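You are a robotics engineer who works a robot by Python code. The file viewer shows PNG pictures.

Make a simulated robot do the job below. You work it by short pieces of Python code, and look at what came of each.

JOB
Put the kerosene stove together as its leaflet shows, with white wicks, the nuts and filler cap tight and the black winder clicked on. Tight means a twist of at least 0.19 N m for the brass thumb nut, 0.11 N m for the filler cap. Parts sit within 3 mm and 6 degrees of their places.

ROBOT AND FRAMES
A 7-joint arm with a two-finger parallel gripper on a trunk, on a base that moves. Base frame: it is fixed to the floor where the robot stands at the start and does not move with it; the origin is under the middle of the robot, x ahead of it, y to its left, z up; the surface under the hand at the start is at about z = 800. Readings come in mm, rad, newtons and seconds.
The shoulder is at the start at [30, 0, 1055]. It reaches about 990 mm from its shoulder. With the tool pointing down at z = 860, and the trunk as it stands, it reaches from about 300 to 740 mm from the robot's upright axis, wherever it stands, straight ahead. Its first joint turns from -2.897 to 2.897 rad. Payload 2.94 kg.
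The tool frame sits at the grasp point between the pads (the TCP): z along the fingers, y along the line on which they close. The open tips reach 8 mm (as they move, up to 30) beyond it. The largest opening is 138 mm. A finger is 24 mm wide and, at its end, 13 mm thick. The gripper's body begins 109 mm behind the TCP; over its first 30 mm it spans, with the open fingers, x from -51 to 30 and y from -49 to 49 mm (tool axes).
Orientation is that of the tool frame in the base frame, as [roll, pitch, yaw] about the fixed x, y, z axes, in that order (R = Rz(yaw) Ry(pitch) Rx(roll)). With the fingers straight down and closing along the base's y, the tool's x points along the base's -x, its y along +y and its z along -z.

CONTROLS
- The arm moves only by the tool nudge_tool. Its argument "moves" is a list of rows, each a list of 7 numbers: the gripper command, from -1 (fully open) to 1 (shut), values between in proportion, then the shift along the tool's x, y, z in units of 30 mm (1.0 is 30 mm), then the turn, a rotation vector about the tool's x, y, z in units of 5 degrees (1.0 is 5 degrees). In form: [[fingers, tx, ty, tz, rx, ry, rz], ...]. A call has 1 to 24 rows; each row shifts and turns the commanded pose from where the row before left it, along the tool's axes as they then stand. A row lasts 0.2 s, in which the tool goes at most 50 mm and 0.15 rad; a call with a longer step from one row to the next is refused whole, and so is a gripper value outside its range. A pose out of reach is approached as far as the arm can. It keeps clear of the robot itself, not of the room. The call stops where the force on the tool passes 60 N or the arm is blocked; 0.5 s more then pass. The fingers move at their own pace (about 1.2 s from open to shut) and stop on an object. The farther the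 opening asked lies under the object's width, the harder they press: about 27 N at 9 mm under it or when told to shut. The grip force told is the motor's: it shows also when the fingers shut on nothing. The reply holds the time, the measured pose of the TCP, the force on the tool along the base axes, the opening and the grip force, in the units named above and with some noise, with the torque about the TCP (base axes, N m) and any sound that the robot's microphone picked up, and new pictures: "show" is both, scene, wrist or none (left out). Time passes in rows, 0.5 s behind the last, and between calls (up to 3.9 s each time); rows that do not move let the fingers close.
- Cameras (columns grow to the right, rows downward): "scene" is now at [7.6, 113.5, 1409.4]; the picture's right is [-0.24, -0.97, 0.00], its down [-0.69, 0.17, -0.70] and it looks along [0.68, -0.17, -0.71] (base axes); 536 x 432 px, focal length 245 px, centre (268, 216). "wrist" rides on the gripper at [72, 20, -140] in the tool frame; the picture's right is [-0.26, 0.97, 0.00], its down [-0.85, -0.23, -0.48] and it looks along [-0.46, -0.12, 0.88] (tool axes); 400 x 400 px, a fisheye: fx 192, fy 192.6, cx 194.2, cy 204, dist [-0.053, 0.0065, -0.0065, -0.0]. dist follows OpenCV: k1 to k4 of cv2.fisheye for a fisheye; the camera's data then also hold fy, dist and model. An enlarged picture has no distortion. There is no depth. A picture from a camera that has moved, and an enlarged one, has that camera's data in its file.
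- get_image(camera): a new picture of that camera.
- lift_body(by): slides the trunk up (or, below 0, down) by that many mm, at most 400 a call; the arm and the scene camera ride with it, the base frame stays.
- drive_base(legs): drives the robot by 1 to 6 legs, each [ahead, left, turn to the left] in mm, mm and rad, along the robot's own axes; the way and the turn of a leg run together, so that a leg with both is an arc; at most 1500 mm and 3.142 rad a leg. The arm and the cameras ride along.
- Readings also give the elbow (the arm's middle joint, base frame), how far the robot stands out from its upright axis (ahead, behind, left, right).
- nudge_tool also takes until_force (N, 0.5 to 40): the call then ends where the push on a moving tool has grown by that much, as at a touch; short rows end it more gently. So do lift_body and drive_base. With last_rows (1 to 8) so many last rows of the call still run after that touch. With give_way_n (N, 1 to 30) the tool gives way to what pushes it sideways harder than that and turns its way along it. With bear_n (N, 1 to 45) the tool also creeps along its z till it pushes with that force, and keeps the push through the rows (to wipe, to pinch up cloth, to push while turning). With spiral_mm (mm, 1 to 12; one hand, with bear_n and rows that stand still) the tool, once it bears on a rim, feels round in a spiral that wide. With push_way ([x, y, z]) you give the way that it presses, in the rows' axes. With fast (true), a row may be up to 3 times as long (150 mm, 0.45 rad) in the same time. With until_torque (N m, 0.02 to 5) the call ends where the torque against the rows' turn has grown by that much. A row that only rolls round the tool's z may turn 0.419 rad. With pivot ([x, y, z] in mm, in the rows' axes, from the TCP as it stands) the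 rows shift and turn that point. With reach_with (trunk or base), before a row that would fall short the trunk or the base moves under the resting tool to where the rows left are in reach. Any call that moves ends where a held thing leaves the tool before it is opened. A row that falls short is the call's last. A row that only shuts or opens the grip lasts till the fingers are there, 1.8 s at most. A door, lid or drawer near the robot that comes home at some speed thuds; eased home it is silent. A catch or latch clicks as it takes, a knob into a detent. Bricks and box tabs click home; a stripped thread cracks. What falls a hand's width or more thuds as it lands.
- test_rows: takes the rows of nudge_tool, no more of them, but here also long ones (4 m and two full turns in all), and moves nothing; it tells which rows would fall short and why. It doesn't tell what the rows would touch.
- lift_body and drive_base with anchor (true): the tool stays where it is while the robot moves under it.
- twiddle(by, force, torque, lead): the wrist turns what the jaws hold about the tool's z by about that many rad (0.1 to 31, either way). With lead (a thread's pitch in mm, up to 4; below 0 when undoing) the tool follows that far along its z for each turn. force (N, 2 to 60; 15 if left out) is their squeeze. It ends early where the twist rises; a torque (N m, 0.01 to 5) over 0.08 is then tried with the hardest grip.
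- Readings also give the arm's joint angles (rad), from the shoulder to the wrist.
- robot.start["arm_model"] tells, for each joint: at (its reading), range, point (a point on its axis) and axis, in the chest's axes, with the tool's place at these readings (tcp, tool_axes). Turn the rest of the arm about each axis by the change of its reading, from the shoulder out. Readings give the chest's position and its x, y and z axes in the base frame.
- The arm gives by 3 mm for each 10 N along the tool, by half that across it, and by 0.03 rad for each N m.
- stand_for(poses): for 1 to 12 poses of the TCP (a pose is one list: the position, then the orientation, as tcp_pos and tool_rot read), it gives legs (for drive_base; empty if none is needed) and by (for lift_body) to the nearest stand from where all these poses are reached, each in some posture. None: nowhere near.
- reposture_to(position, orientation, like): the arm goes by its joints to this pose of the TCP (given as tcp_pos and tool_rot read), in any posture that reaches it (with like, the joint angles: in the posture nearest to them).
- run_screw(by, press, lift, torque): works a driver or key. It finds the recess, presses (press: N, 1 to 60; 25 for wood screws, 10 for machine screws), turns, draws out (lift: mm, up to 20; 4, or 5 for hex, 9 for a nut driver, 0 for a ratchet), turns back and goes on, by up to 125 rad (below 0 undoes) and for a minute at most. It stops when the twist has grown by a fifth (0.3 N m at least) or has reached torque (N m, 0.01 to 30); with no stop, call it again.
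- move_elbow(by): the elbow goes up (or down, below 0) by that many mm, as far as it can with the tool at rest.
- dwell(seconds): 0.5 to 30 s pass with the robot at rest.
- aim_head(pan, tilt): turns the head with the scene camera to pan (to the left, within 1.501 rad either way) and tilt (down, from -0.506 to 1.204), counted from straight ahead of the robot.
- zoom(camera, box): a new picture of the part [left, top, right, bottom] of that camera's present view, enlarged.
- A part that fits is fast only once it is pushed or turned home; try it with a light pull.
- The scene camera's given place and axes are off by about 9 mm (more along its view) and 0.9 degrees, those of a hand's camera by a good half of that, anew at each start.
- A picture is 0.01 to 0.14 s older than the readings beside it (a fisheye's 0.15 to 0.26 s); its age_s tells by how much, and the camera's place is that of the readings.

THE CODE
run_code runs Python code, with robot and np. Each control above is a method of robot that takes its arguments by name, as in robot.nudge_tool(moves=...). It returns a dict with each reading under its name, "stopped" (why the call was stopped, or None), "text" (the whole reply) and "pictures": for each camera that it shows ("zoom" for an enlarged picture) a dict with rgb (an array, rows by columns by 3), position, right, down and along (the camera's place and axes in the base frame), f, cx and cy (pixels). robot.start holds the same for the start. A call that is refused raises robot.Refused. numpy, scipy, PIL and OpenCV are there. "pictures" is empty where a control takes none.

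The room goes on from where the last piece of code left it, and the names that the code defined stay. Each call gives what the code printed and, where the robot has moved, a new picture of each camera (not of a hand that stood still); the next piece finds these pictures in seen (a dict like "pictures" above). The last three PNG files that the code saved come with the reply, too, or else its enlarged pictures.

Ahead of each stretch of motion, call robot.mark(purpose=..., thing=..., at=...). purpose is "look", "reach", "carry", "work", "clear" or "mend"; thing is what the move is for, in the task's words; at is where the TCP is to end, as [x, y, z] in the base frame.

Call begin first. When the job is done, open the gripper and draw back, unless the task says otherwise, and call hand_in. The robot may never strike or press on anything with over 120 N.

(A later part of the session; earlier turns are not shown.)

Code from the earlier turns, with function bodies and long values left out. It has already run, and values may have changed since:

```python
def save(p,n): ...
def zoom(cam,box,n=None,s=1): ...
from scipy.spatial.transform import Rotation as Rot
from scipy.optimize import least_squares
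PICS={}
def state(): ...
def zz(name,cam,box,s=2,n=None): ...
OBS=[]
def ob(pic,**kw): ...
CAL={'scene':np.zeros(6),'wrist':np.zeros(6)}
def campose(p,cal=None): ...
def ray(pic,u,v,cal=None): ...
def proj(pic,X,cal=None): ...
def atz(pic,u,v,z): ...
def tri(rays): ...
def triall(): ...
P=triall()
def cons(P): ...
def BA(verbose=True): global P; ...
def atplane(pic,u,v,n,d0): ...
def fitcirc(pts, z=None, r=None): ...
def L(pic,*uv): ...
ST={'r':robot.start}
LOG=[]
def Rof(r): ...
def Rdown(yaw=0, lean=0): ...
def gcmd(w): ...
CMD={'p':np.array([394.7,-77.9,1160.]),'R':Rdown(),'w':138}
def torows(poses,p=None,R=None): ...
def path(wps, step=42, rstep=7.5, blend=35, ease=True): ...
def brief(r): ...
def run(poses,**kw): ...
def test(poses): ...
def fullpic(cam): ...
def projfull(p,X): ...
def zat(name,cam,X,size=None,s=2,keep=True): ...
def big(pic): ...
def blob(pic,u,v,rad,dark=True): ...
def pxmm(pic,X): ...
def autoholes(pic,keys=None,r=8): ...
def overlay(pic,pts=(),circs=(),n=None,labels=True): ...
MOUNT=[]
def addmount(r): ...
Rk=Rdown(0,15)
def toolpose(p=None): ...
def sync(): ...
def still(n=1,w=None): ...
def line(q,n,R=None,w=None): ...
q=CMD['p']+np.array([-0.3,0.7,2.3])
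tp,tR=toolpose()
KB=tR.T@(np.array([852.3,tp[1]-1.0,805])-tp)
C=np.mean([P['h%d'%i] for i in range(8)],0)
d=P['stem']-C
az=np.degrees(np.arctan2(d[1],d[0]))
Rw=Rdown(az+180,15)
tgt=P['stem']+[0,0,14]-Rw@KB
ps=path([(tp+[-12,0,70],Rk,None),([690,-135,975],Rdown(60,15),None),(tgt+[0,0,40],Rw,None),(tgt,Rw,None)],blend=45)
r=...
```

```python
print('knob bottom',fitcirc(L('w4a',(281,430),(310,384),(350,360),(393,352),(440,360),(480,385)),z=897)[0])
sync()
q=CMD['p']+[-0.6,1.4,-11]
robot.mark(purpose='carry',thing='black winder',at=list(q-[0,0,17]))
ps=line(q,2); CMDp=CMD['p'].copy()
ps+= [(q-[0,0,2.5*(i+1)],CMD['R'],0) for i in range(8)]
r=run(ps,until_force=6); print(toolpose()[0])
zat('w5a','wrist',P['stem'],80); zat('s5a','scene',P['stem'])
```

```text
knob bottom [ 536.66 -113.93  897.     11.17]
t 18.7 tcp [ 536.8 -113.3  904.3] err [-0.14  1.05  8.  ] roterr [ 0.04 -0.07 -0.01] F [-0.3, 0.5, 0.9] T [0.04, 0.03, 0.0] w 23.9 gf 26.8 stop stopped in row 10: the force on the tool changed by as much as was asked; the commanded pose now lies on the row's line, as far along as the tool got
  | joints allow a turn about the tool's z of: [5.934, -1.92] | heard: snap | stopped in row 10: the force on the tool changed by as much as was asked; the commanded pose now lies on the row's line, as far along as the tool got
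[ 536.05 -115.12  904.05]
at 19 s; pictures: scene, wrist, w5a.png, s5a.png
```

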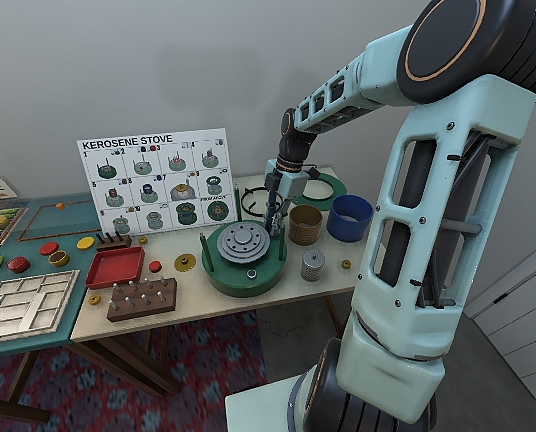

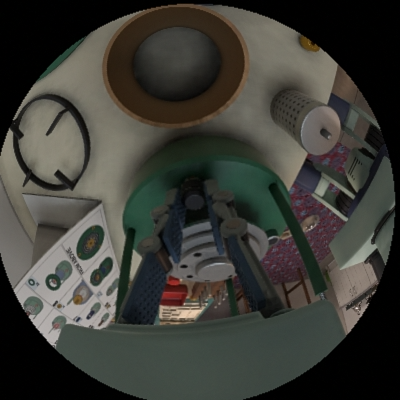

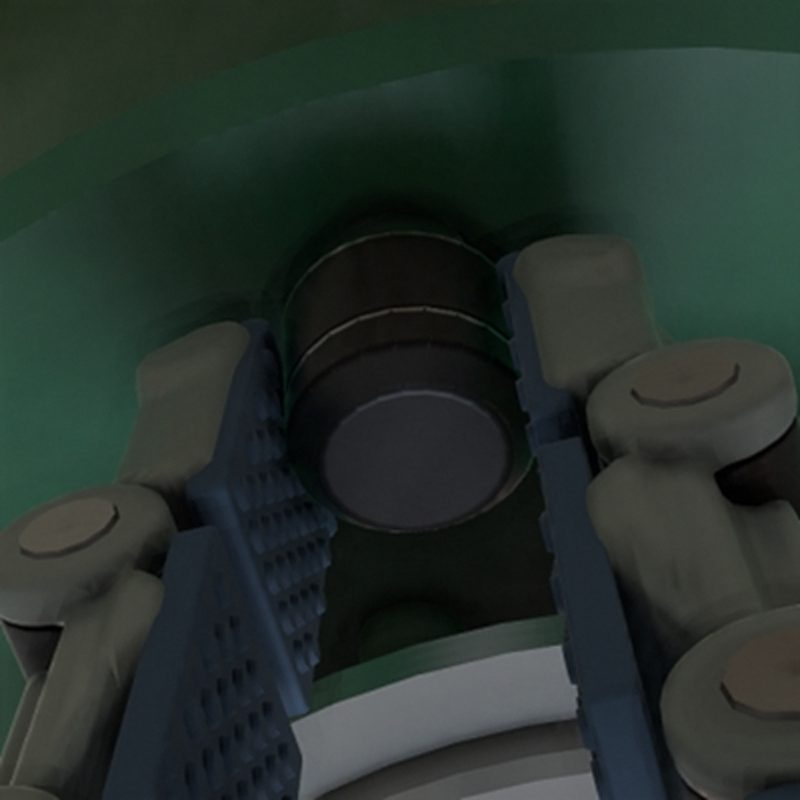

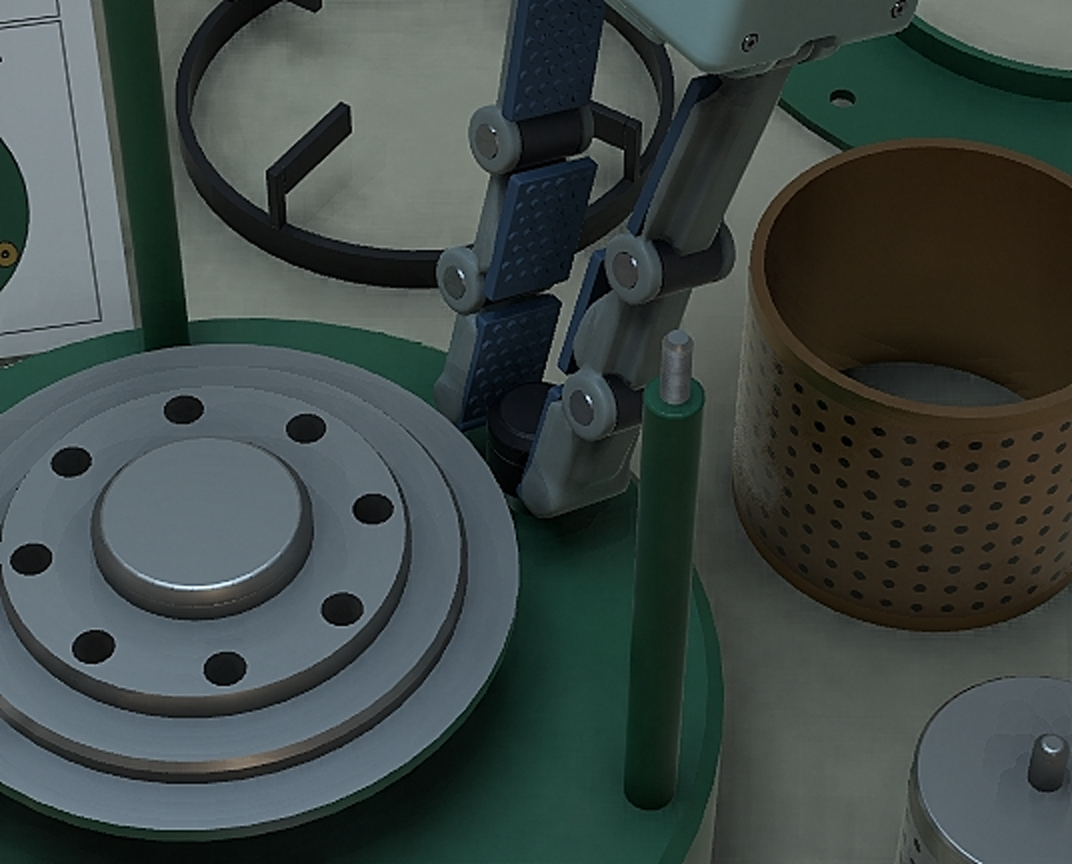

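```python
sync()
robot.mark(purpose='work',thing='black winder',at=list(CMD['p']))
r=run(line(CMD['p']-[0,0,6],6),until_force=12); print(toolpose()[0])
sync()
f0=r['ft_force'][2]
r=run(line(CMD['p']+[0,0,2.5+max(f0,0)*0.3],4)+[(CMD['p']+[0,0,2.5+max(f0,0)*0.3],CMD['R'],0)]*2,until_force=max(f0,0)+3.5); print(toolpose()[0])
zat('w5a','wrist',P['stem'],80)
```

```text
t 20.6 tcp [ 536.9 -113.4  904.3] err [0.85 1.72 6.25] roterr [0.12 0.18 0.23] F [-2.0, 0.7, 0.4] T [0.02, 0.05, 0.03] w 23.9 gf 26.4 stop stopped in row 6: the force on the tool changed by as much as was asked; the commanded pose now lies on the row's line, as far along as the tool got
  | joints allow a turn about the tool's z of: [5.934, -1.92] | stopped in row 6: the force on the tool changed by as much as was asked; the commanded pose now lies on the row's line, as far along as the tool got
[ 536.36 -114.53  904.23]
t 21.8 tcp [ 536.7 -113.4  904.3] err [ 0.34  1.13 -2.55] roterr [-0.09 -0.27  0.11] F [-0.3, 2.0, 0.2] T [0.01, 0.1, 0.0] w 23.9 gf 26.9 stop stopped in row 4: the force on the tool changed by as much as was asked; the commanded pose now lies on the row's line, as far along as the tool got
  | joints allow a turn about the tool's z of: [5.934, -1.92] | stopped in row 4: the force on the tool changed by as much as was asked; the commanded pose now lies on the row's line, as far along as the tool got
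[ 536.68 -113.99  904.27]
at 22 s; pictures: scene, wrist, w5a.png
```

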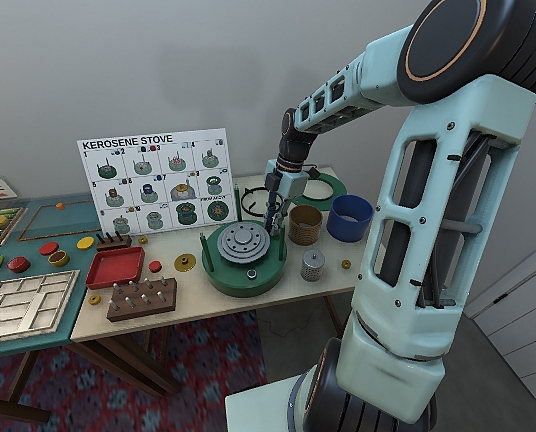

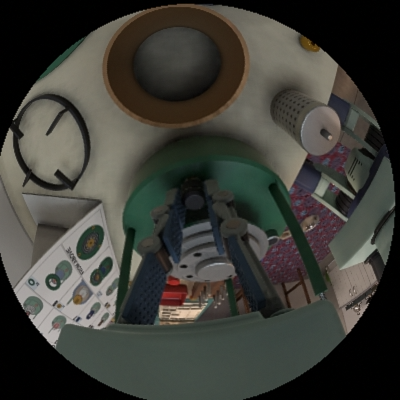

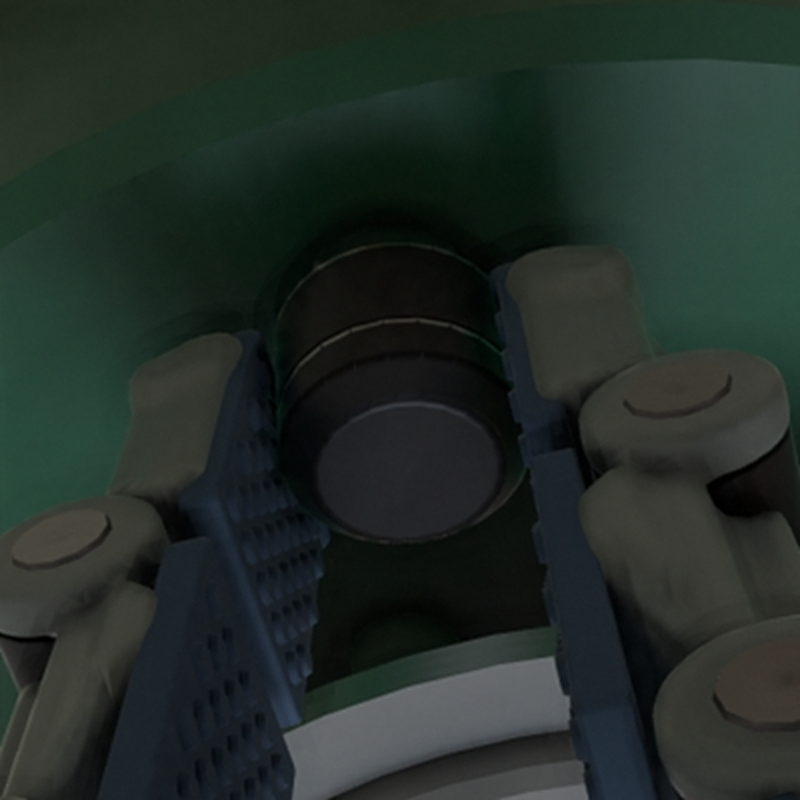

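```python
def settle():
    r=robot.dwell(seconds=0.5); ST['r']=r; addmount(r); p,R=toolpose(); print('at',p,'rot',np.degrees(Rot.from_matrix(R@CMD['R'].T).as_rotvec()),'F',r['ft_force'],'T',r['torque'],'w',r['grip_width']); return p,R
sync(); p=CMD['p']
robot.mark(purpose='clear',thing='black winder',at=list(p+[0,0,60]))
run([(p,CMD['R'],42)])
cap=P['cap']
robot.mark(purpose='reach',thing='filler cap',at=[cap[0],cap[1],829.5])
ps=path([(p+[3,-8,60],Rw,42),([527,-60,1010],Rdown(105,8),46),([525,120,1000],Rdown(92,0),50),([cap[0],cap[1],900],Rdown(90),50),([cap[0],cap[1],865],Rdown(90),50)],blend=50)
test(ps); run(ps); settle()
zat('w6a','wrist',cap,80); overlay('w6a',P)
zat('s6a','scene',[500,-60,890]); autoholes('s6a'); overlay('s6a',P)
zat('w6b','wrist',[440,250,860],110); overlay('w6b',P)
```

```text
t 22.6 tcp [ 536.3 -116.1  905.2] err [-0.38 -2.11  0.93] roterr [-0.09  0.1  -0.02] F [0.1, -0.1, 0.3] T [-0.01, 0.01, -0.05] w 42.3 gf 0.1 stop None
  | mean force: [-0.02, 0.9, 0.08] | joints allow a turn about the tool's z of: [5.934, -1.92]
14 rows every row is in reach
t 25.9 tcp [536.9 226.3 863. ] err [-0.78 -3.09 -2.  ] roterr [-0.57  0.04 -0.36] F [0.1, 0.1, -0.2] T [0.01, 0.01, 0.03] w 49.1 gf 0.0 stop None
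  | joints allow a turn about the tool's z of: [4.538, -2.793]
at [537.8  226.62 862.69] rot [-0.43  0.05 -0.26] F [0.3, 0.4, -0.5] T [0.01, -0.01, 0.02] w 49.1
s6a {'h0': [-0.5, 0.4], 'h4': [-0.5, 0.2], 'h5': [-0.7, -0.3], 'h6': [-1.0, 0.5], 'h7': [-0.7, 0.6]}
at 26 s; pictures: scene, wrist, w6a.png, s6a.png, w6b.png
```

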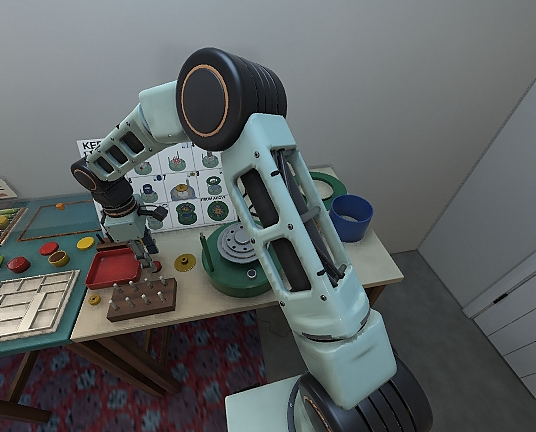

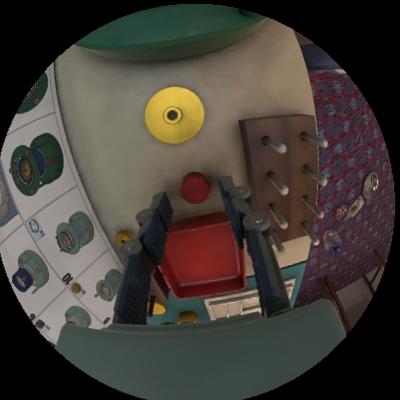

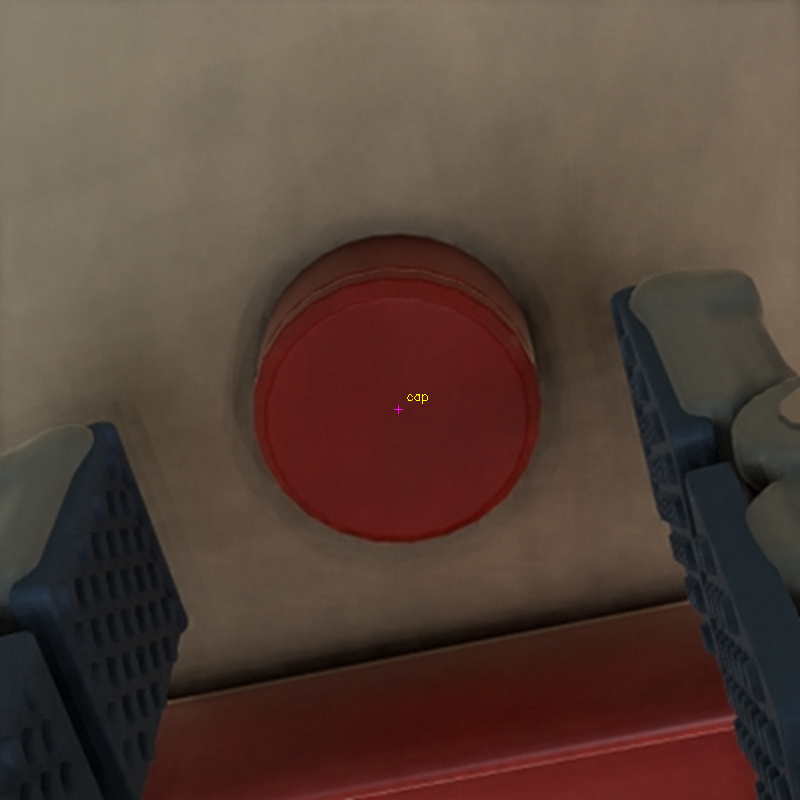

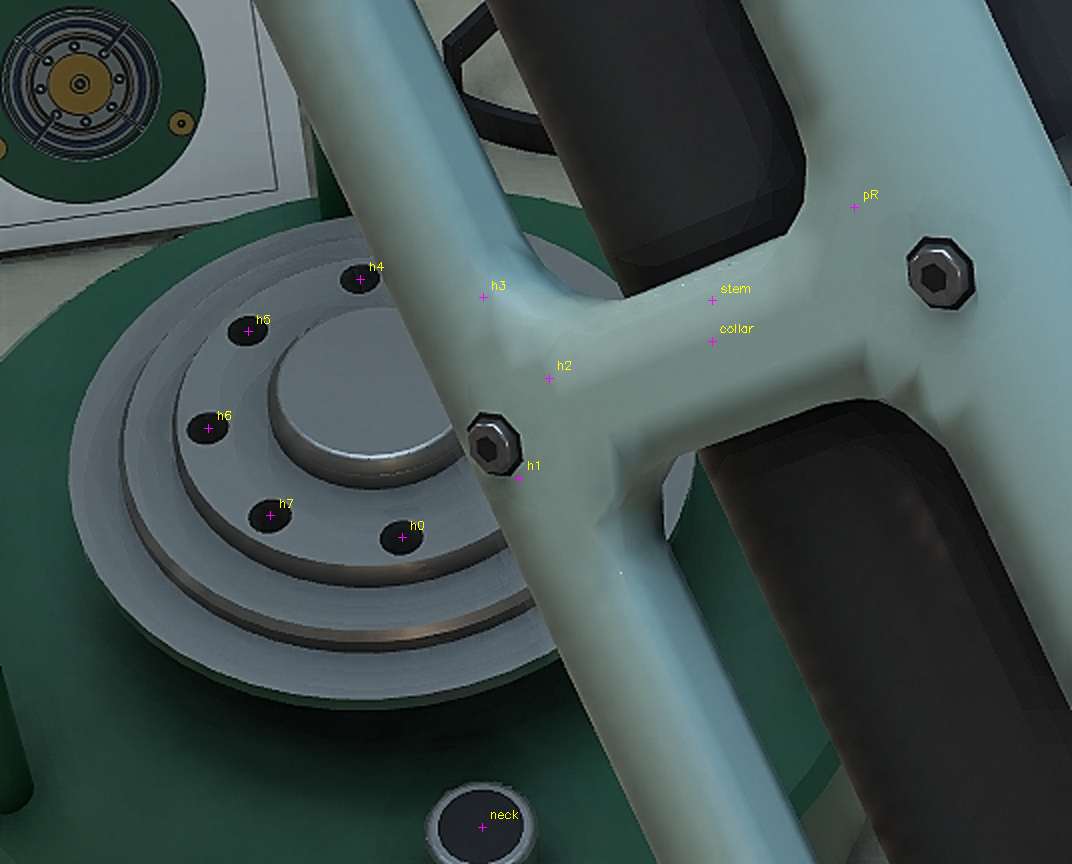

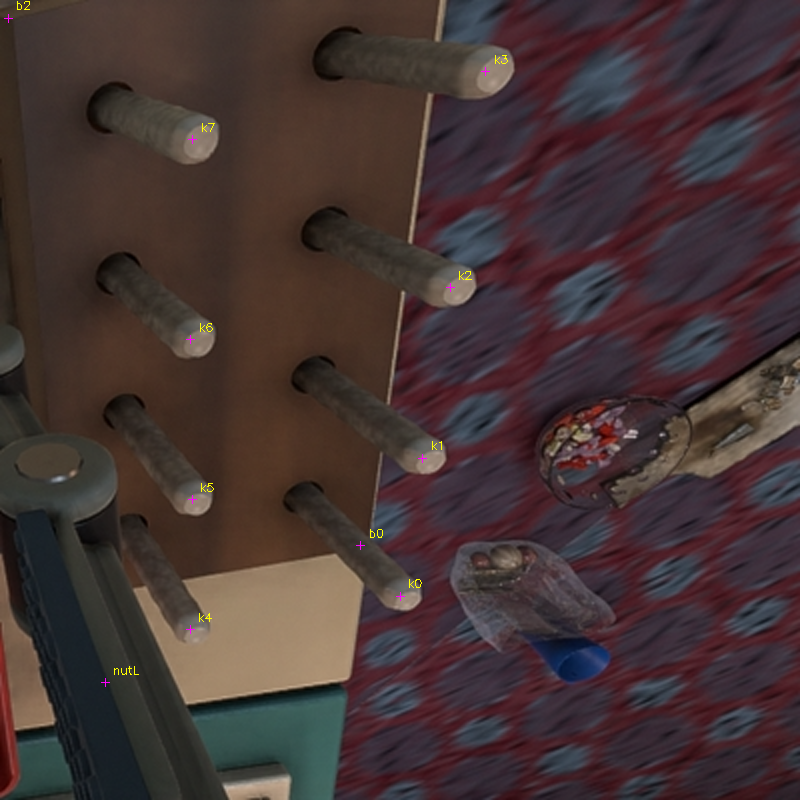

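```python
ob('w6b',k3=(495,73),k7=(200,144),k2=(458,291),k6=(198,344),k1=(430,462),k5=(197,504),k0=(406,600),k4=(196,634))
ob('w6a',cap=(397,416)); ob('s0c',cap=(731,215)); ob('s6a',neck=(481,826))
BA(False)
print({k:P[k] for k in ['stem','neck','h0','nutL','cap','rh0','pR','k0','k3','k7']})
for o in OBS:
    if o[1] in P and np.linalg.norm(proj(o[0],P[o[1]])-o[2:4])>2.5: print(o[:2],np.round(proj(o[0],P[o[1]])-o[2:4],1))
tp,tR=toolpose()
def intool(pic,uv,z):
    t,R=toolpose(PICS[pic]); c,d=ray(pic,*uv); c=R.T@(c-t); d=R.T@d; return (c+d*(z-c[2])/d[2])
for nm,uv in dict(fA=(611,297),fB=(112,423),fC=(189,625)).items(): print(nm,[np.round(intool('w6a',uv,z),1).tolist() for z in (20,24)])
print('cap side',fitcirc(L('w6a',(254,408),(541,405),(398,278),(400,543),(300,318),(495,316),(295,500),(500,500)),z=P['cap'][2]-1.5)[0])
for z in (801,803,805): print('cap bottom',fitcirc(L('w6a',(270,315),(320,260),(397,235),(470,258),(520,315)),z=z)[0])
zat('w6c','wrist',[538,148,810],80); zat('w6d','wrist',[650,275,815],67)
```

```text
rms px 0.8585390991507308
scene [-0.79  5.07  5.61] [ 0.44 -0.02 -0.11]
wrist [ 0.2  -8.2   4.44] [ 0.19 -0.14  0.07]
{'stem': array([ 535.2 , -110.64,  879.04]), 'neck': array([410.1 , -29.04, 871.07]), 'h0': array([462.16, -23.48, 905.34]), 'nutL': array([469.49, 371.48, 812.28]), 'cap': array([537.77, 229.19, 813.12]), 'rh0': array([ 715.97, -256.  ,  801.51]), 'pR': array([ 443.63, -113.79, 1003.06]), 'k0': array([418.64, 301.54, 863.52]), 'k3': array([414.15, 193.22, 863.7 ]), 'k7': array([458.29, 191.75, 863.7 ])}
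('w0c', 'pL') [-1.3  3.2]
('w0c', 'cap') [-0.6  2.8]
('w0c', 'b1') [-0.5  2.9]
('w0b', 'knob') [-2.6 -0.6]
('w3a', 'knob') [3.6 0.3]
('w4e', 'k4') [2.1 2. ]
('w4e', 'h5') [-2.3  1.7]
('w4e', 'cap') [-2.9  0.8]
fA [[16.1, 24.7, 20.0], [14.6, 24.8, 24.0]]
fB [[16.2, -22.3, 20.0], [14.6, -23.4, 24.0]]
fC [[-6.2, -22.2, 20.0], [-8.4, -23.3, 24.0]]
cap side [537.95 229.75 811.62  15.76]
cap bottom [537.78 228.17 801.    15.47]
cap bottom [537.56 227.38 803.    15.32]
cap bottom [537.35 226.59 805.    15.16]
at 26 s; pictures: w6c.png, w6d.png
```

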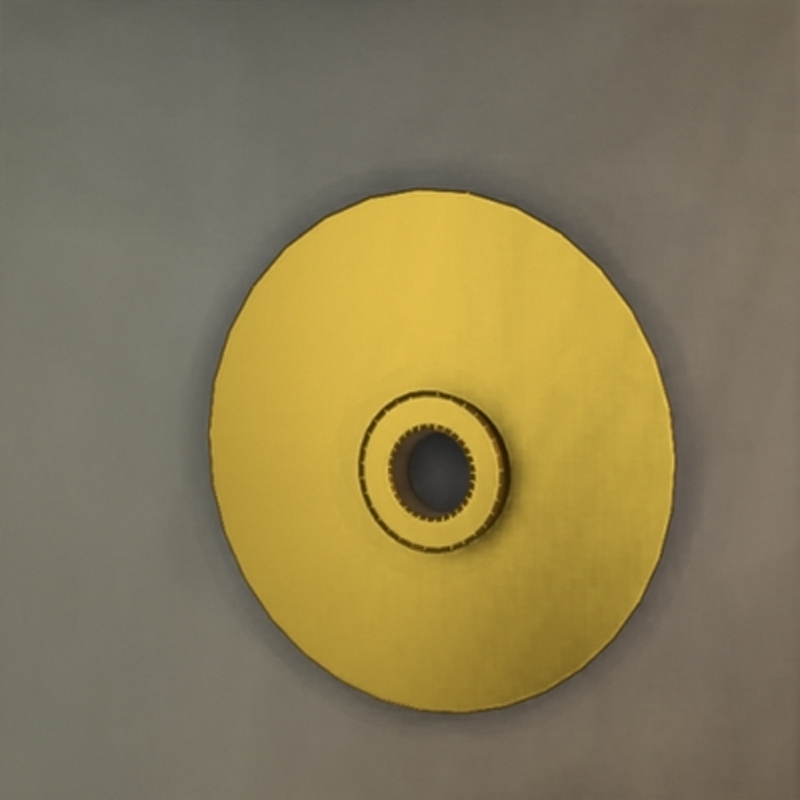

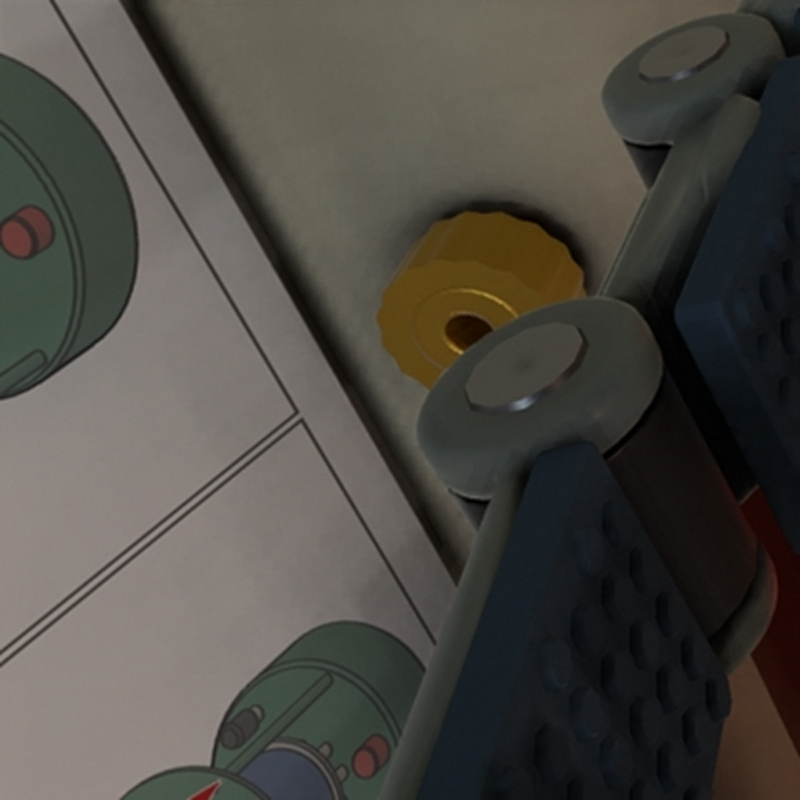

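```python
FING=[('w6a',(611,297),(112,423),(189,625)),('w2c',(505,199),(180,280),(229,408))]
def fingres(cal):
    out=[]
    for pic,a,b,c_ in FING:
        t,R=TPC[pic]; Q=[]
        for uv in (a,b,c_):
            c,d=ray(pic,*uv,cal=cal); c=R.T@(c-t); d=R.T@d; Q.append(c+d*(29.5-c[2])/d[2])
        out+=[(Q[1][0]+Q[2][0])/2/0.4,(Q[0][1]+Q[1][1])/2/0.3,(Q[0][1]-Q[1][1]-51.5)/0.7,(Q[0][0]-Q[1][0])/0.3]
    return out
def BA(verbose=False,skip=()):
    global P,TPC
    TPC={f[0]:toolpose(PICS[f[0]]) for f in FING}
    O=[o for o in OBS if o[0] not in skip]
    keys=[k for k in dict.fromkeys(o[1] for o in O) if sum(o[1]==k for o in O)>1 and k not in('fA','fB')]
    obs=[o for o in O if o[1] in keys]
    X0=np.array([tri([ray(o[0],o[2],o[3]) for o in obs if o[1]==k])[0] for k in keys])
    x0=np.r_[CAL['scene'],CAL['wrist'],X0.ravel()]
    sig=np.r_[5,5,8,.009,.009,.009,4,4,5,.005,.005,.005]
    grp={}
    for o in obs: grp.setdefault(o[0],[]).append(o)
    obs=[o for g in grp.values() for o in g]
    G=[(pic,[keys.index(o[1]) for o in g],np.array([o[2:4] for o in g])) for pic,g in grp.items()]
    def f(x):
        cal={'scene':x[:6],'wrist':x[6:12]}; X=x[12:].reshape(-1,3)
        r=np.concatenate([(proj(pic,X[ix],cal)-uv)/1.5 for pic,ix,uv in G])
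        return np.r_[np.ravel(r),x[:12]/sig,cons(dict(zip(keys,X))),fingres(cal)]
    s=least_squares(f,x0,x_scale=np.r_[sig,np.ones(X0.size)*3],loss='soft_l1',f_scale=2)
    CAL['scene']=s.x[:6];CAL['wrist']=s.x[6:12]
    P=dict(zip(keys,s.x[12:].reshape(-1,3)))
    res=s.fun[:2*len(obs)].reshape(-1,2)*1.5
    print('rms px',np.sqrt((res**2).mean()),'fing',np.array(fingres(CAL)))
    for c in CAL: print(c,CAL[c][:3],np.degrees(CAL[c][3:]))
    print('big',[(o[0],o[1],np.round(e,1).tolist()) for o,e in zip(obs,res) if np.linalg.norm(e)>3])
ob('w6d',nutF=(468,333)); ob('s0h',nutF=(204,216),spr=(686,418)); ob('w6c',spr=(432,473)); ob('w1a',spr=(632,436))
BA()
print({k:P[k] for k in ['stem','neck','h0','nutL','nutF','spr','cap','rh0','pR','k0','k3','k7']})
for nm,uv in dict(fA=(611,297),fB=(112,423),fC=(189,625)).items(): print(nm,intool('w6a',uv,29.5))
print('cap side',fitcirc(L('w6a',(254,408),(541,405),(398,278),(400,543),(300,318),(495,316),(295,500),(500,500)),z=P['cap'][2]-1.5)[0])
for z in (795,797,799): print('cap bottom',fitcirc(L('w6a',(270,315),(320,260),(397,235),(470,258),(520,315)),z=z)[0])
print(toolpose()); print(np.mean([m[0] for m in MOUNT],0),np.std([m[0] for m in MOUNT],0))
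```

```text
rms px 0.8796394766201764 fing [-0.02 -0.55 -1.92 -0.2   0.39 -0.46 -0.66 -0.75]
scene [-0.77  4.26  4.62] [ 0.43 -0.02 -0.13]
wrist [ 0.21 -7.62  3.5 ] [ 0.2  -0.15  0.04]
big [('w0c', 'pL', [-1.2, 3.1]), ('w0c', 'cap', [-0.6, 3.1]), ('w3a', 'knob', [3.8, 0.3]), ('w4e', 'k4', [2.1, 2.2]), ('w4e', 'cap', [-3.0, 0.8])]
{'stem': array([ 535.17, -110.67,  879.98]), 'neck': array([410.04, -29.08, 871.92]), 'h0': array([462.12, -23.49, 906.23]), 'nutL': array([469.41, 371.7 , 812.93]), 'nutF': array([649.02, 274.38, 812.89]), 'spr': array([537.58, 148.02, 815.69]), 'cap': array([537.81, 229.34, 813.89]), 'rh0': array([ 715.73, -255.95,  802.73]), 'pR': array([ 443.6 , -113.85, 1004.04]), 'k0': array([418.5 , 301.65, 864.37]), 'k3': array([414.03, 193.27, 864.57]), 'k7': array([458.21, 191.82, 864.54])}
fA [11.94 24.91 29.5 ]
fB [ 12.   -25.24  29.5 ]
fC [-12.02 -25.17  29.5 ]
cap side [538.   229.91 812.39  15.78]
cap bottom [538.55 231.   795.    16.03]
cap bottom [538.33 230.21 797.    15.87]
cap bottom [538.12 229.42 799.    15.72]
(array([537.8 , 226.62, 862.69]), array([[-0.  , -1.  , -0.  ],
       [-1.  ,  0.  , -0.01],
       [ 0.01,  0.  , -1.  ]]))
[  72.17   19.29 -141.46] [0.85 0.61 0.67]
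at 26 s; pictures: none, as the robot has not moved
```

```python
sync()
q=np.array([538.0,229.6,831.8])
run(path([(q,Rdown(90),46)],step=16)); tp,tR=toolpose(); print(tp)
r=run(still(2,0)); tp,tR=toolpose(); print(tp)
CAPB=tp[2]-799.7; print(CAPB)
N=P['neck']
robot.mark(purpose='carry',thing='filler cap',at=[N[0],N[1],890])
CMD['p']=tp
tg=np.array([N[0],N[1],N[2]+CAPB+13])
ps=path([(tp+[-3,0,75],Rdown(90),None),([440,160,950],Rdown(55),None),([388,60,950],Rdown(25),None),(tg+[0,0,25],Rdown(19),None),(tg,Rdown(19),None)],blend=40)
test(ps)
if r['grip_width']>25:
    run(ps); settle(); print(tg)
    zat('w7a','wrist',N+[0,0,8],80); overlay('w7a',P)
    zat('s7a','scene',N+[20,0,20]); overlay('s7a',P)
    zat('w7b','wrist',C,110); overlay('w7b',P)
```

```text
t 27.6 tcp [537.5 230.  831.5] err [-0.5  0.4 -0.3] roterr [-0.06 -0.03  0.27] F [0.5, -0.2, 0.5] T [0.02, -0.04, 0.02] w 46.5 gf 0.1 stop None
  | joints allow a turn about the tool's z of: [4.538, -2.793]
[537.58 229.63 833.33]
t 28.5 tcp [537.5 229.9 831.4] err [-0.5  0.3 -0.4] roterr [-0.06 -0.03  0.27] F [0.3, 1.0, -0.3] T [-0.04, 0.02, -0.02] w 32.0 gf 26.4 stop None
  | mean force: [-0.13, -0.01, 0.14] | joints allow a turn about the tool's z of: [4.538, -2.793]
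[537.58 229.55 833.24]
33.53961436021768
15 rows every row is in reach
t 32.0 tcp [409.9 -29.1 917.3] err [-0.14 -0.02 -1.16] roterr [ 0.04 -0.23 -0.  ] F [0.1, 0.3, 0.0] T [0.0, -0.05, -0.01] w 32.0 gf 27.0 stop None
  | joints allow a turn about the tool's z of: [2.967, -2.967]
at [410.21 -29.23 916.01] rot [ 0.04 -0.18  0.06] F [-0.3, 0.4, -0.7] T [0.01, -0.01, 0.02] w 32.0
[410.04 -29.08 918.46]
at 32 s; pictures: scene, wrist, w7a.png, s7a.png, w7b.png
```

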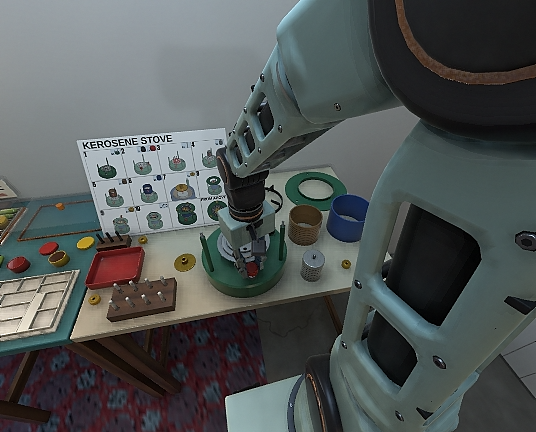

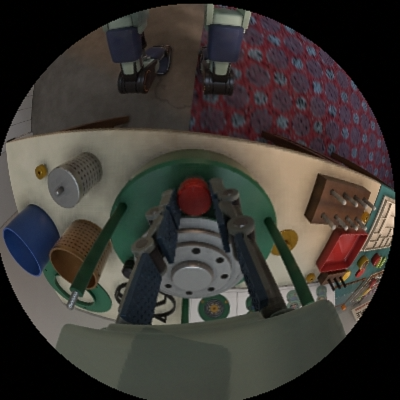

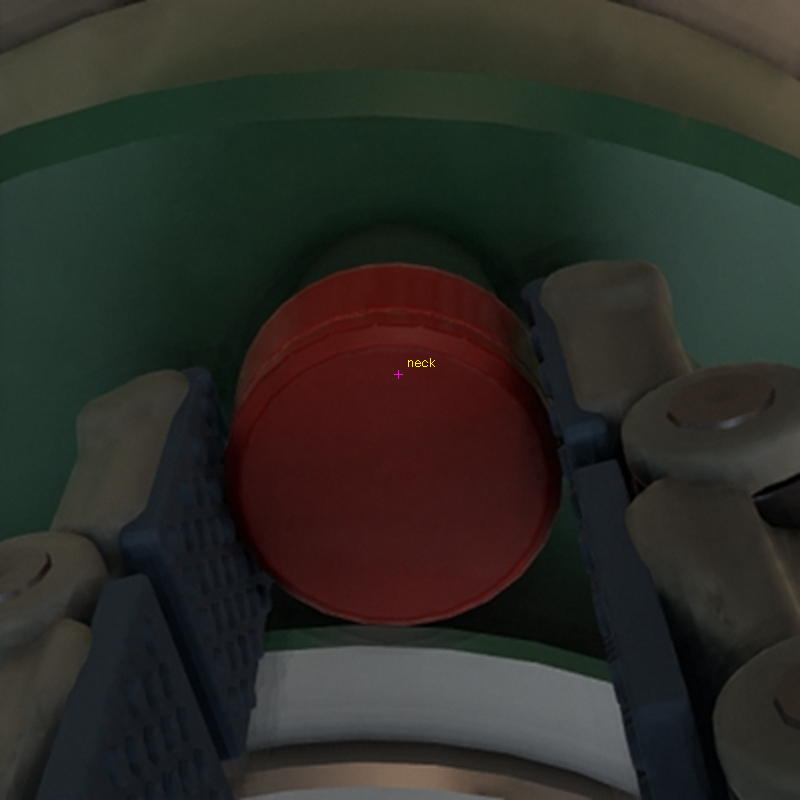

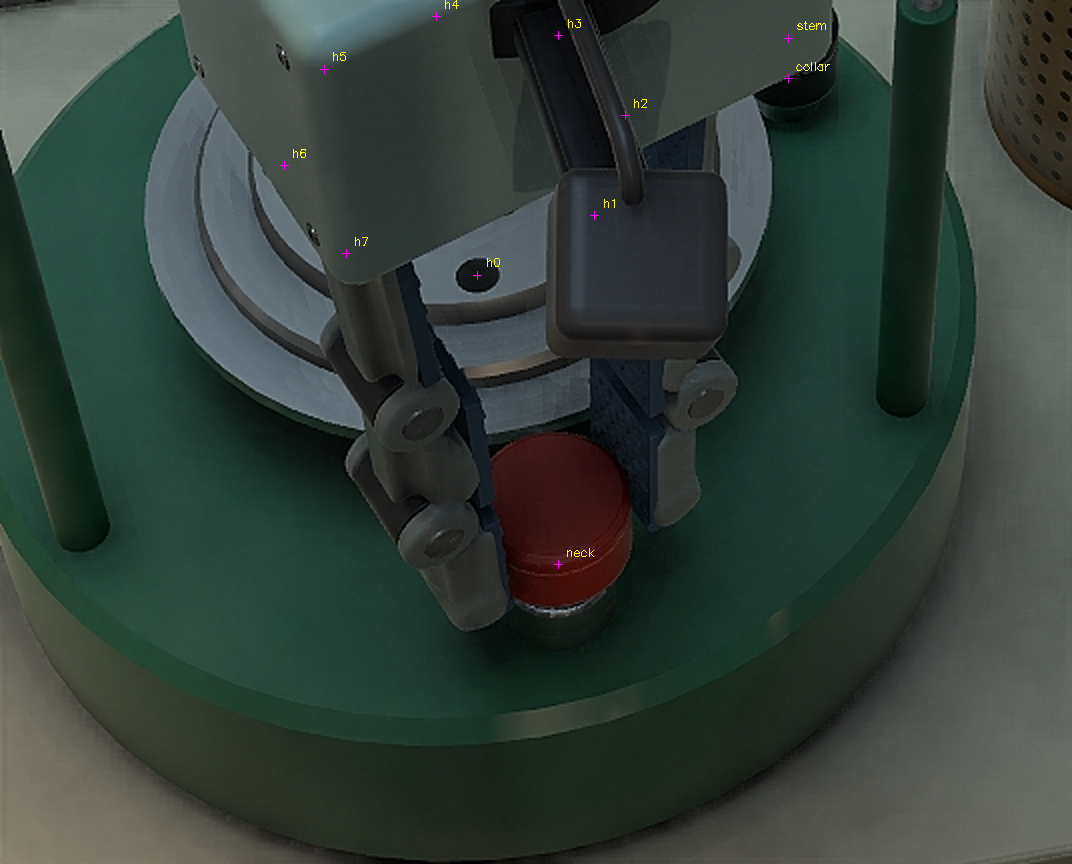

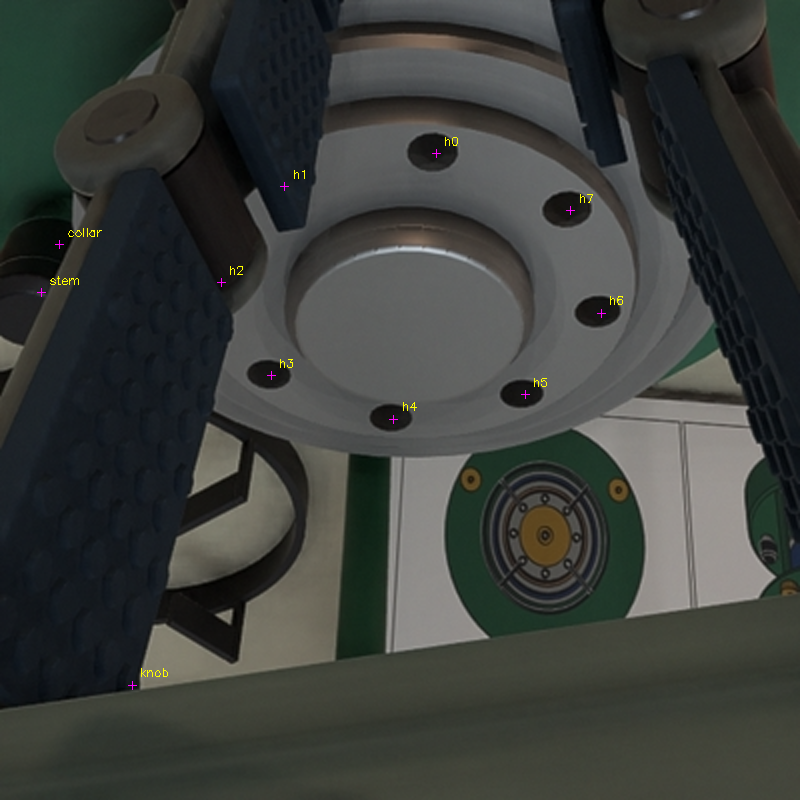

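```python
autoholes('w7b',['h0','h3','h4','h5','h6','h7']); autoholes('s7a',['h0'])
BA()
print(P['neck'],toolpose()[0])
print('cap top',fitcirc(L('w7a',(226,470),(562,470),(393,326),(395,626),(280,368),(510,368),(278,577),(510,580)),r=15.9)[0])
print('cap top',fitcirc(L('w7a',(226,470),(562,470),(393,326),(395,626),(280,368),(510,368),(278,577),(510,580)),z=882.5+13)[0])
print('cap bot',fitcirc(L('w7a',(250,345),(310,285),(393,264),(470,280),(520,320)),z=882.5)[0])
overlay('s7a',{},[[*P['neck'][:2],882.5,15.9],[*P['neck'][:2],895.5,15.9],[*P['neck'],11.8]])
C=np.mean([P['h%d'%i] for i in range(8)],0);print(C,np.degrees(np.arctan2(*(P['neck']-C)[1::-1])),np.linalg.norm((P['neck']-C)[:2]))
for z in (892,894,896): print(fitcirc(L('s1a',(217,470),(843,430),(520,703),(530,218),(300,630),(760,610)),z=z)[0])
```

```text
w7b {'h0': [-3.7, -1.6], 'h3': [-2.5, -1.5], 'h4': [-3.1, -1.7], 'h5': [-3.7, -1.1], 'h6': [-3.5, -1.7], 'h7': [-3.9, -1.7]}
s7a {'h0': [-0.2, 0.4]}
rms px 0.9251123047781074 fing [-0.24 -0.04 -1.82 -0.    0.18  0.05 -0.57 -0.56]
scene [-0.38  4.36  4.29] [ 0.43 -0.04 -0.15]
wrist [ 0.59 -7.53  3.18] [ 0.21 -0.2  -0.02]
big [('w0c', 'pL', [-1.9, 3.1]), ('w0c', 'cap', [-0.0, 3.6]), ('w3a', 'knob', [3.0, 0.2]), ('w4e', 'k4', [2.4, 2.0])]
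[409.85 -29.24 872.03] [410.21 -29.23 916.01]
cap top [410.72 -29.19 895.4   15.9 ]
cap top [410.67 -29.19 895.5   15.89]
cap bot [409.77 -29.35 882.5   16.16]
[499.86 -25.45 906.39] -177.59078201591166 90.08886947833751
[501.95 -26.07 892.    70.23]
[500.29 -25.92 894.    69.96]
[498.63 -25.77 896.    69.68]
at 32 s; pictures: s7a.png
```

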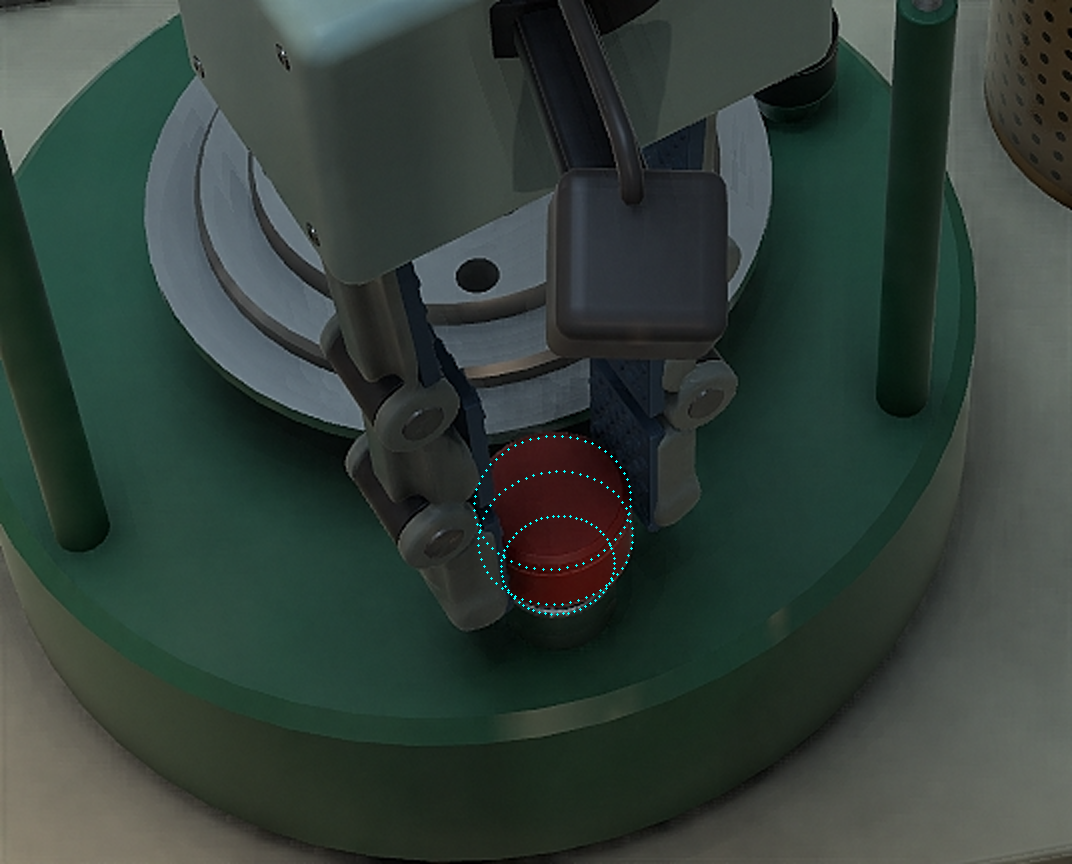

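```python
sync()
q=CMD['p']+[-0.3,0,-8]
ps=line(q,2,R=Rdown(20))+[(q-[0,0,2*(i+1)],Rdown(20),0) for i in range(9)]
r=run(ps,until_force=4); tp,tR=toolpose(); print(tp,tp[2]-CAPB)
zat('s8a','scene',N+[20,0,20])
```

```text
t 34.5 tcp [410.  -28.9 901.1] err [ 0.09  0.33 11.09] roterr [-0.12 -0.29 -0.2 ] F [0.0, 0.2, 0.2] T [-0.03, 0.01, 0.0] w 32.0 gf 26.8 stop stopped in row 7: the force on the tool changed by as much as was asked; the commanded pose now lies on the row's line, as far along as the tool got
  | joints allow a turn about the tool's z of: [3.142, -2.967] | stopped in row 7: the force on the tool changed by as much as was asked; the commanded pose now lies on the row's line, as far along as the tool got
[409.95 -29.07 900.91] 867.3727830093868
at 34 s; pictures: scene, wrist, s8a.png
```

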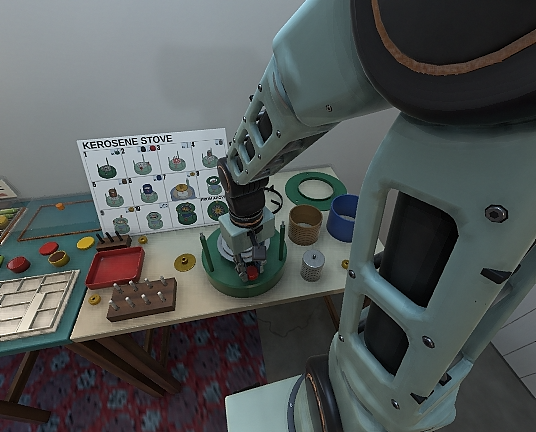

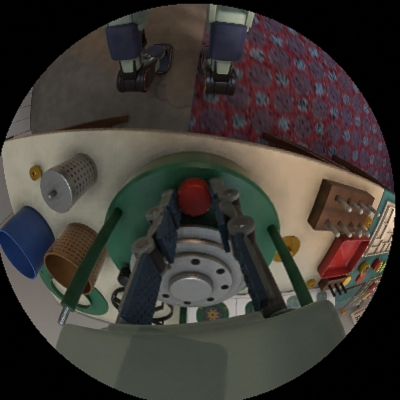

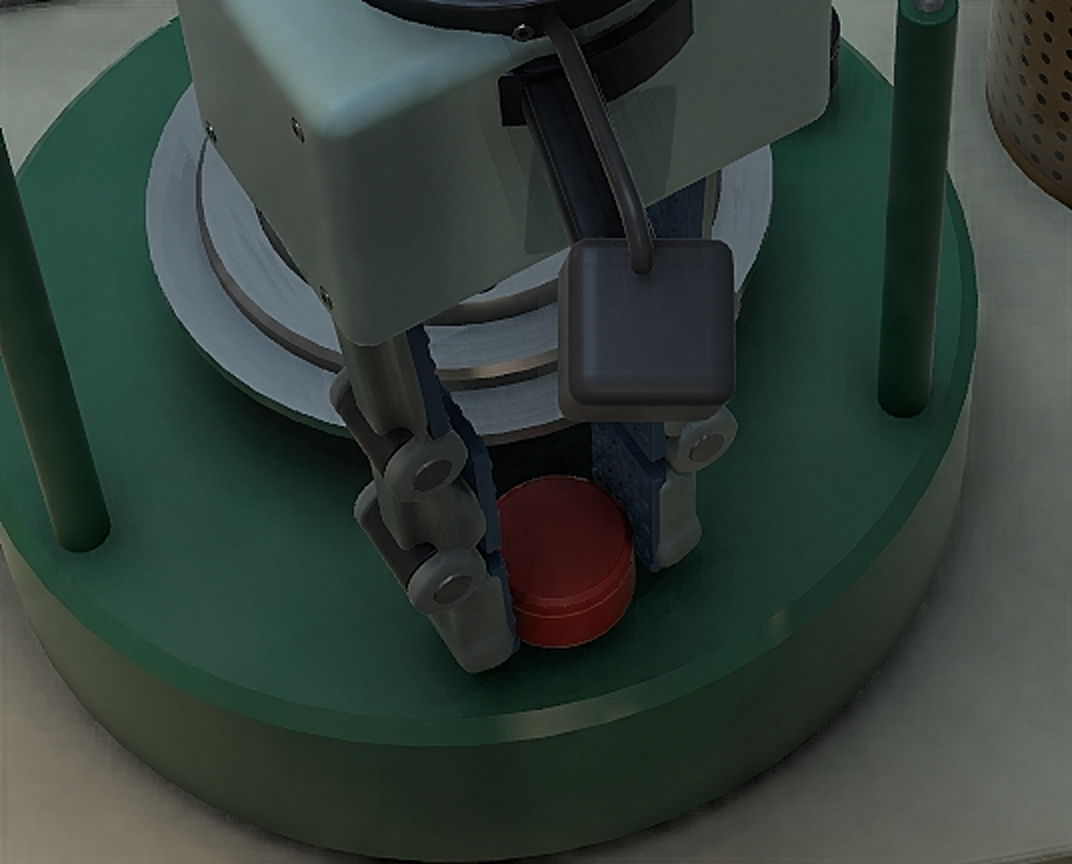

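```python
robot.mark(purpose='work',thing='filler cap',at=list(tp))
sync(); CP=CMD['p'].copy()
def turnto(y0,y1,n,p0,p1,w):
    return [(p0+(p1-p0)*(i+1)/n,Rdown(y0+(y1-y0)*(i+1)/n),w) for i in range(n)]
def yawof(R): return np.degrees(np.arctan2(-R[1,0],-R[0,0]))
y0=yawof(CMD['R']); print(y0)
r=run(turnto(y0,-17,3,CP,CP-[0,0,1.2],0),until_torque=0.15); print(toolpose()[0],yawof(toolpose()[1])); print(r['text'])
```

```text
19.865002952690517
t 35.4 tcp [410.3 -29.3 900.7] err [ 0.35 -0.23  0.99] roterr [0.12 0.5  0.06] F [-0.7, -2.5, 3.1] T [-0.14, -0.03, 0.01] w 32.0 gf 26.2 stop None
  | joints allow a turn about the tool's z of: [2.443, -3.665]
[409.03 -28.95 901.05] -16.801911382202096
clock: 35.4
tcp_pos: [410.3, -29.3, 900.7]
tool_rot: [-3.141, -0.009, 2.846]
ft_force: [-0.7, -2.5, 3.1]
torque: [-0.14, -0.03, 0.01]
grip_width: 32.0
grasp_force: 26.2
joint angles: [0.052, 0.084, 0.295, 2.332, -0.033, 0.738, 0.559]
elbow: [164.5, -96.1, 1410.6]
joints allow a turn about the tool's z of: [2.443, -3.665]
trunk travel left (down, up): [-275.0, 179.0]
robot x, y, heading: [66.7, -103.0, -0.003]
stands out: [395.0, 283.0, 283.0, 283.0]
chest position: [68.4, -102.7, 1053.7]
chest axes: [[1.0, -0.0016, 0.0002], [0.0016, 1.0, 0.0003], [-0.0002, -0.0003, 1.0]]
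head pan, tilt: [-0.241, 0.789]
at 35 s; pictures: scene, wrist
```

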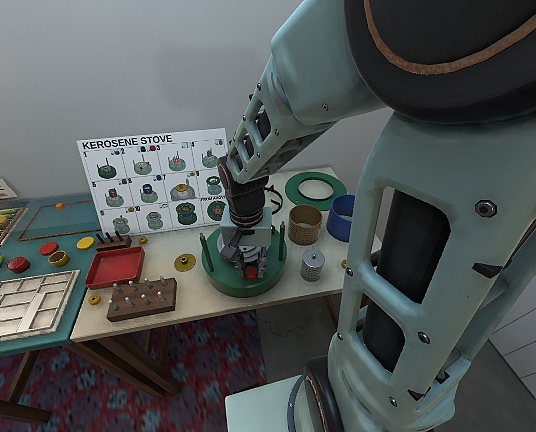

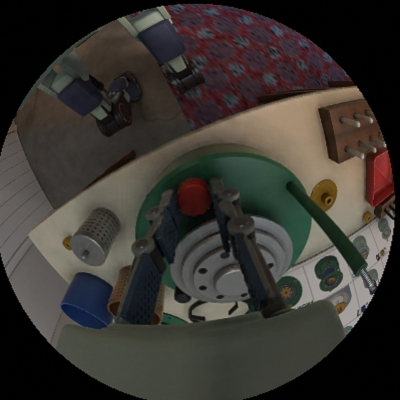

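```python
def quiet(poses,**kw):
    rows=torows(poses); r=robot.nudge_tool(moves=rows,**kw); ST['r']=r; LOG.append(r)
    q,Q,w=poses[-1]; CMD.update(p=np.asarray(q,float).copy(),R=Q,w=w)
    return r
def heard(r): return [l for l in r['text'].split('\n') if 'heard' in l]
NS=[1]
def capstroke(tq=0.15,n=3):
    k=NS[0]; p0=CP-[0,0,0.3*k]; y=yawof(CMD['R'])
    r=quiet([(CMD['p'],CMD['R'],40)]+turnto(y,21.5,2,CMD['p'],p0,40)+[(p0,Rdown(21.5),40),(p0,Rdown(21.5),0)])
    f0,t0=r['ft_force'],r['torque']
    r=quiet(turnto(21.5,-17,n,p0,p0-[0,0,0.9],0),until_torque=tq); NS[0]+=1
    tp,tR=toolpose()
    print(k,'F0',f0,'T0',t0,'| F',r['ft_force'],'T',r['torque'],'w',r['grip_width'],tp,round(yawof(tR),1),r['stopped'],heard(r))
    if r['stopped']: CMD.update(p=tp,R=tR)
    return r
for i in range(4):
    r=capstroke()
    if r['stopped']: break
zat('s9a','scene',N+[20,0,20]); overlay('s9a',{},[[*P['neck'][:2],867.4,15.9],[*P['neck'][:2],880.4,15.9]])
```

```text
1 F0 [-0.6, -0.8, 0.4] T0 [-0.03, 0.05, -0.01] | F [-1.3, -3.2, 2.7] T [-0.04, 0.03, 0.02] w 32.0 [410.62 -29.94 899.84] -16.6 None []
2 F0 [0.8, -1.3, -0.1] T0 [-0.03, -0.01, 0.0] | F [0.2, -1.0, -0.5] T [-0.01, -0.02, 0.0] w 31.7 [410.54 -27.86 900.3 ] -16.8 None []
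3 F0 [-0.4, -0.1, 0.0] T0 [-0.01, -0.01, 0.05] | F [-0.1, -0.8, 0.2] T [0.0, 0.02, 0.0] w 31.7 [410.75 -27.89 900.06] -16.9 None []
4 F0 [-0.8, 0.7, 0.1] T0 [0.0, -0.04, 0.0] | F [-0.4, -2.1, 2.9] T [0.02, 0.01, 0.02] w 31.8 [409.75 -26.8  899.35] -16.9 None []
at 48 s; pictures: scene, wrist, s9a.png
```

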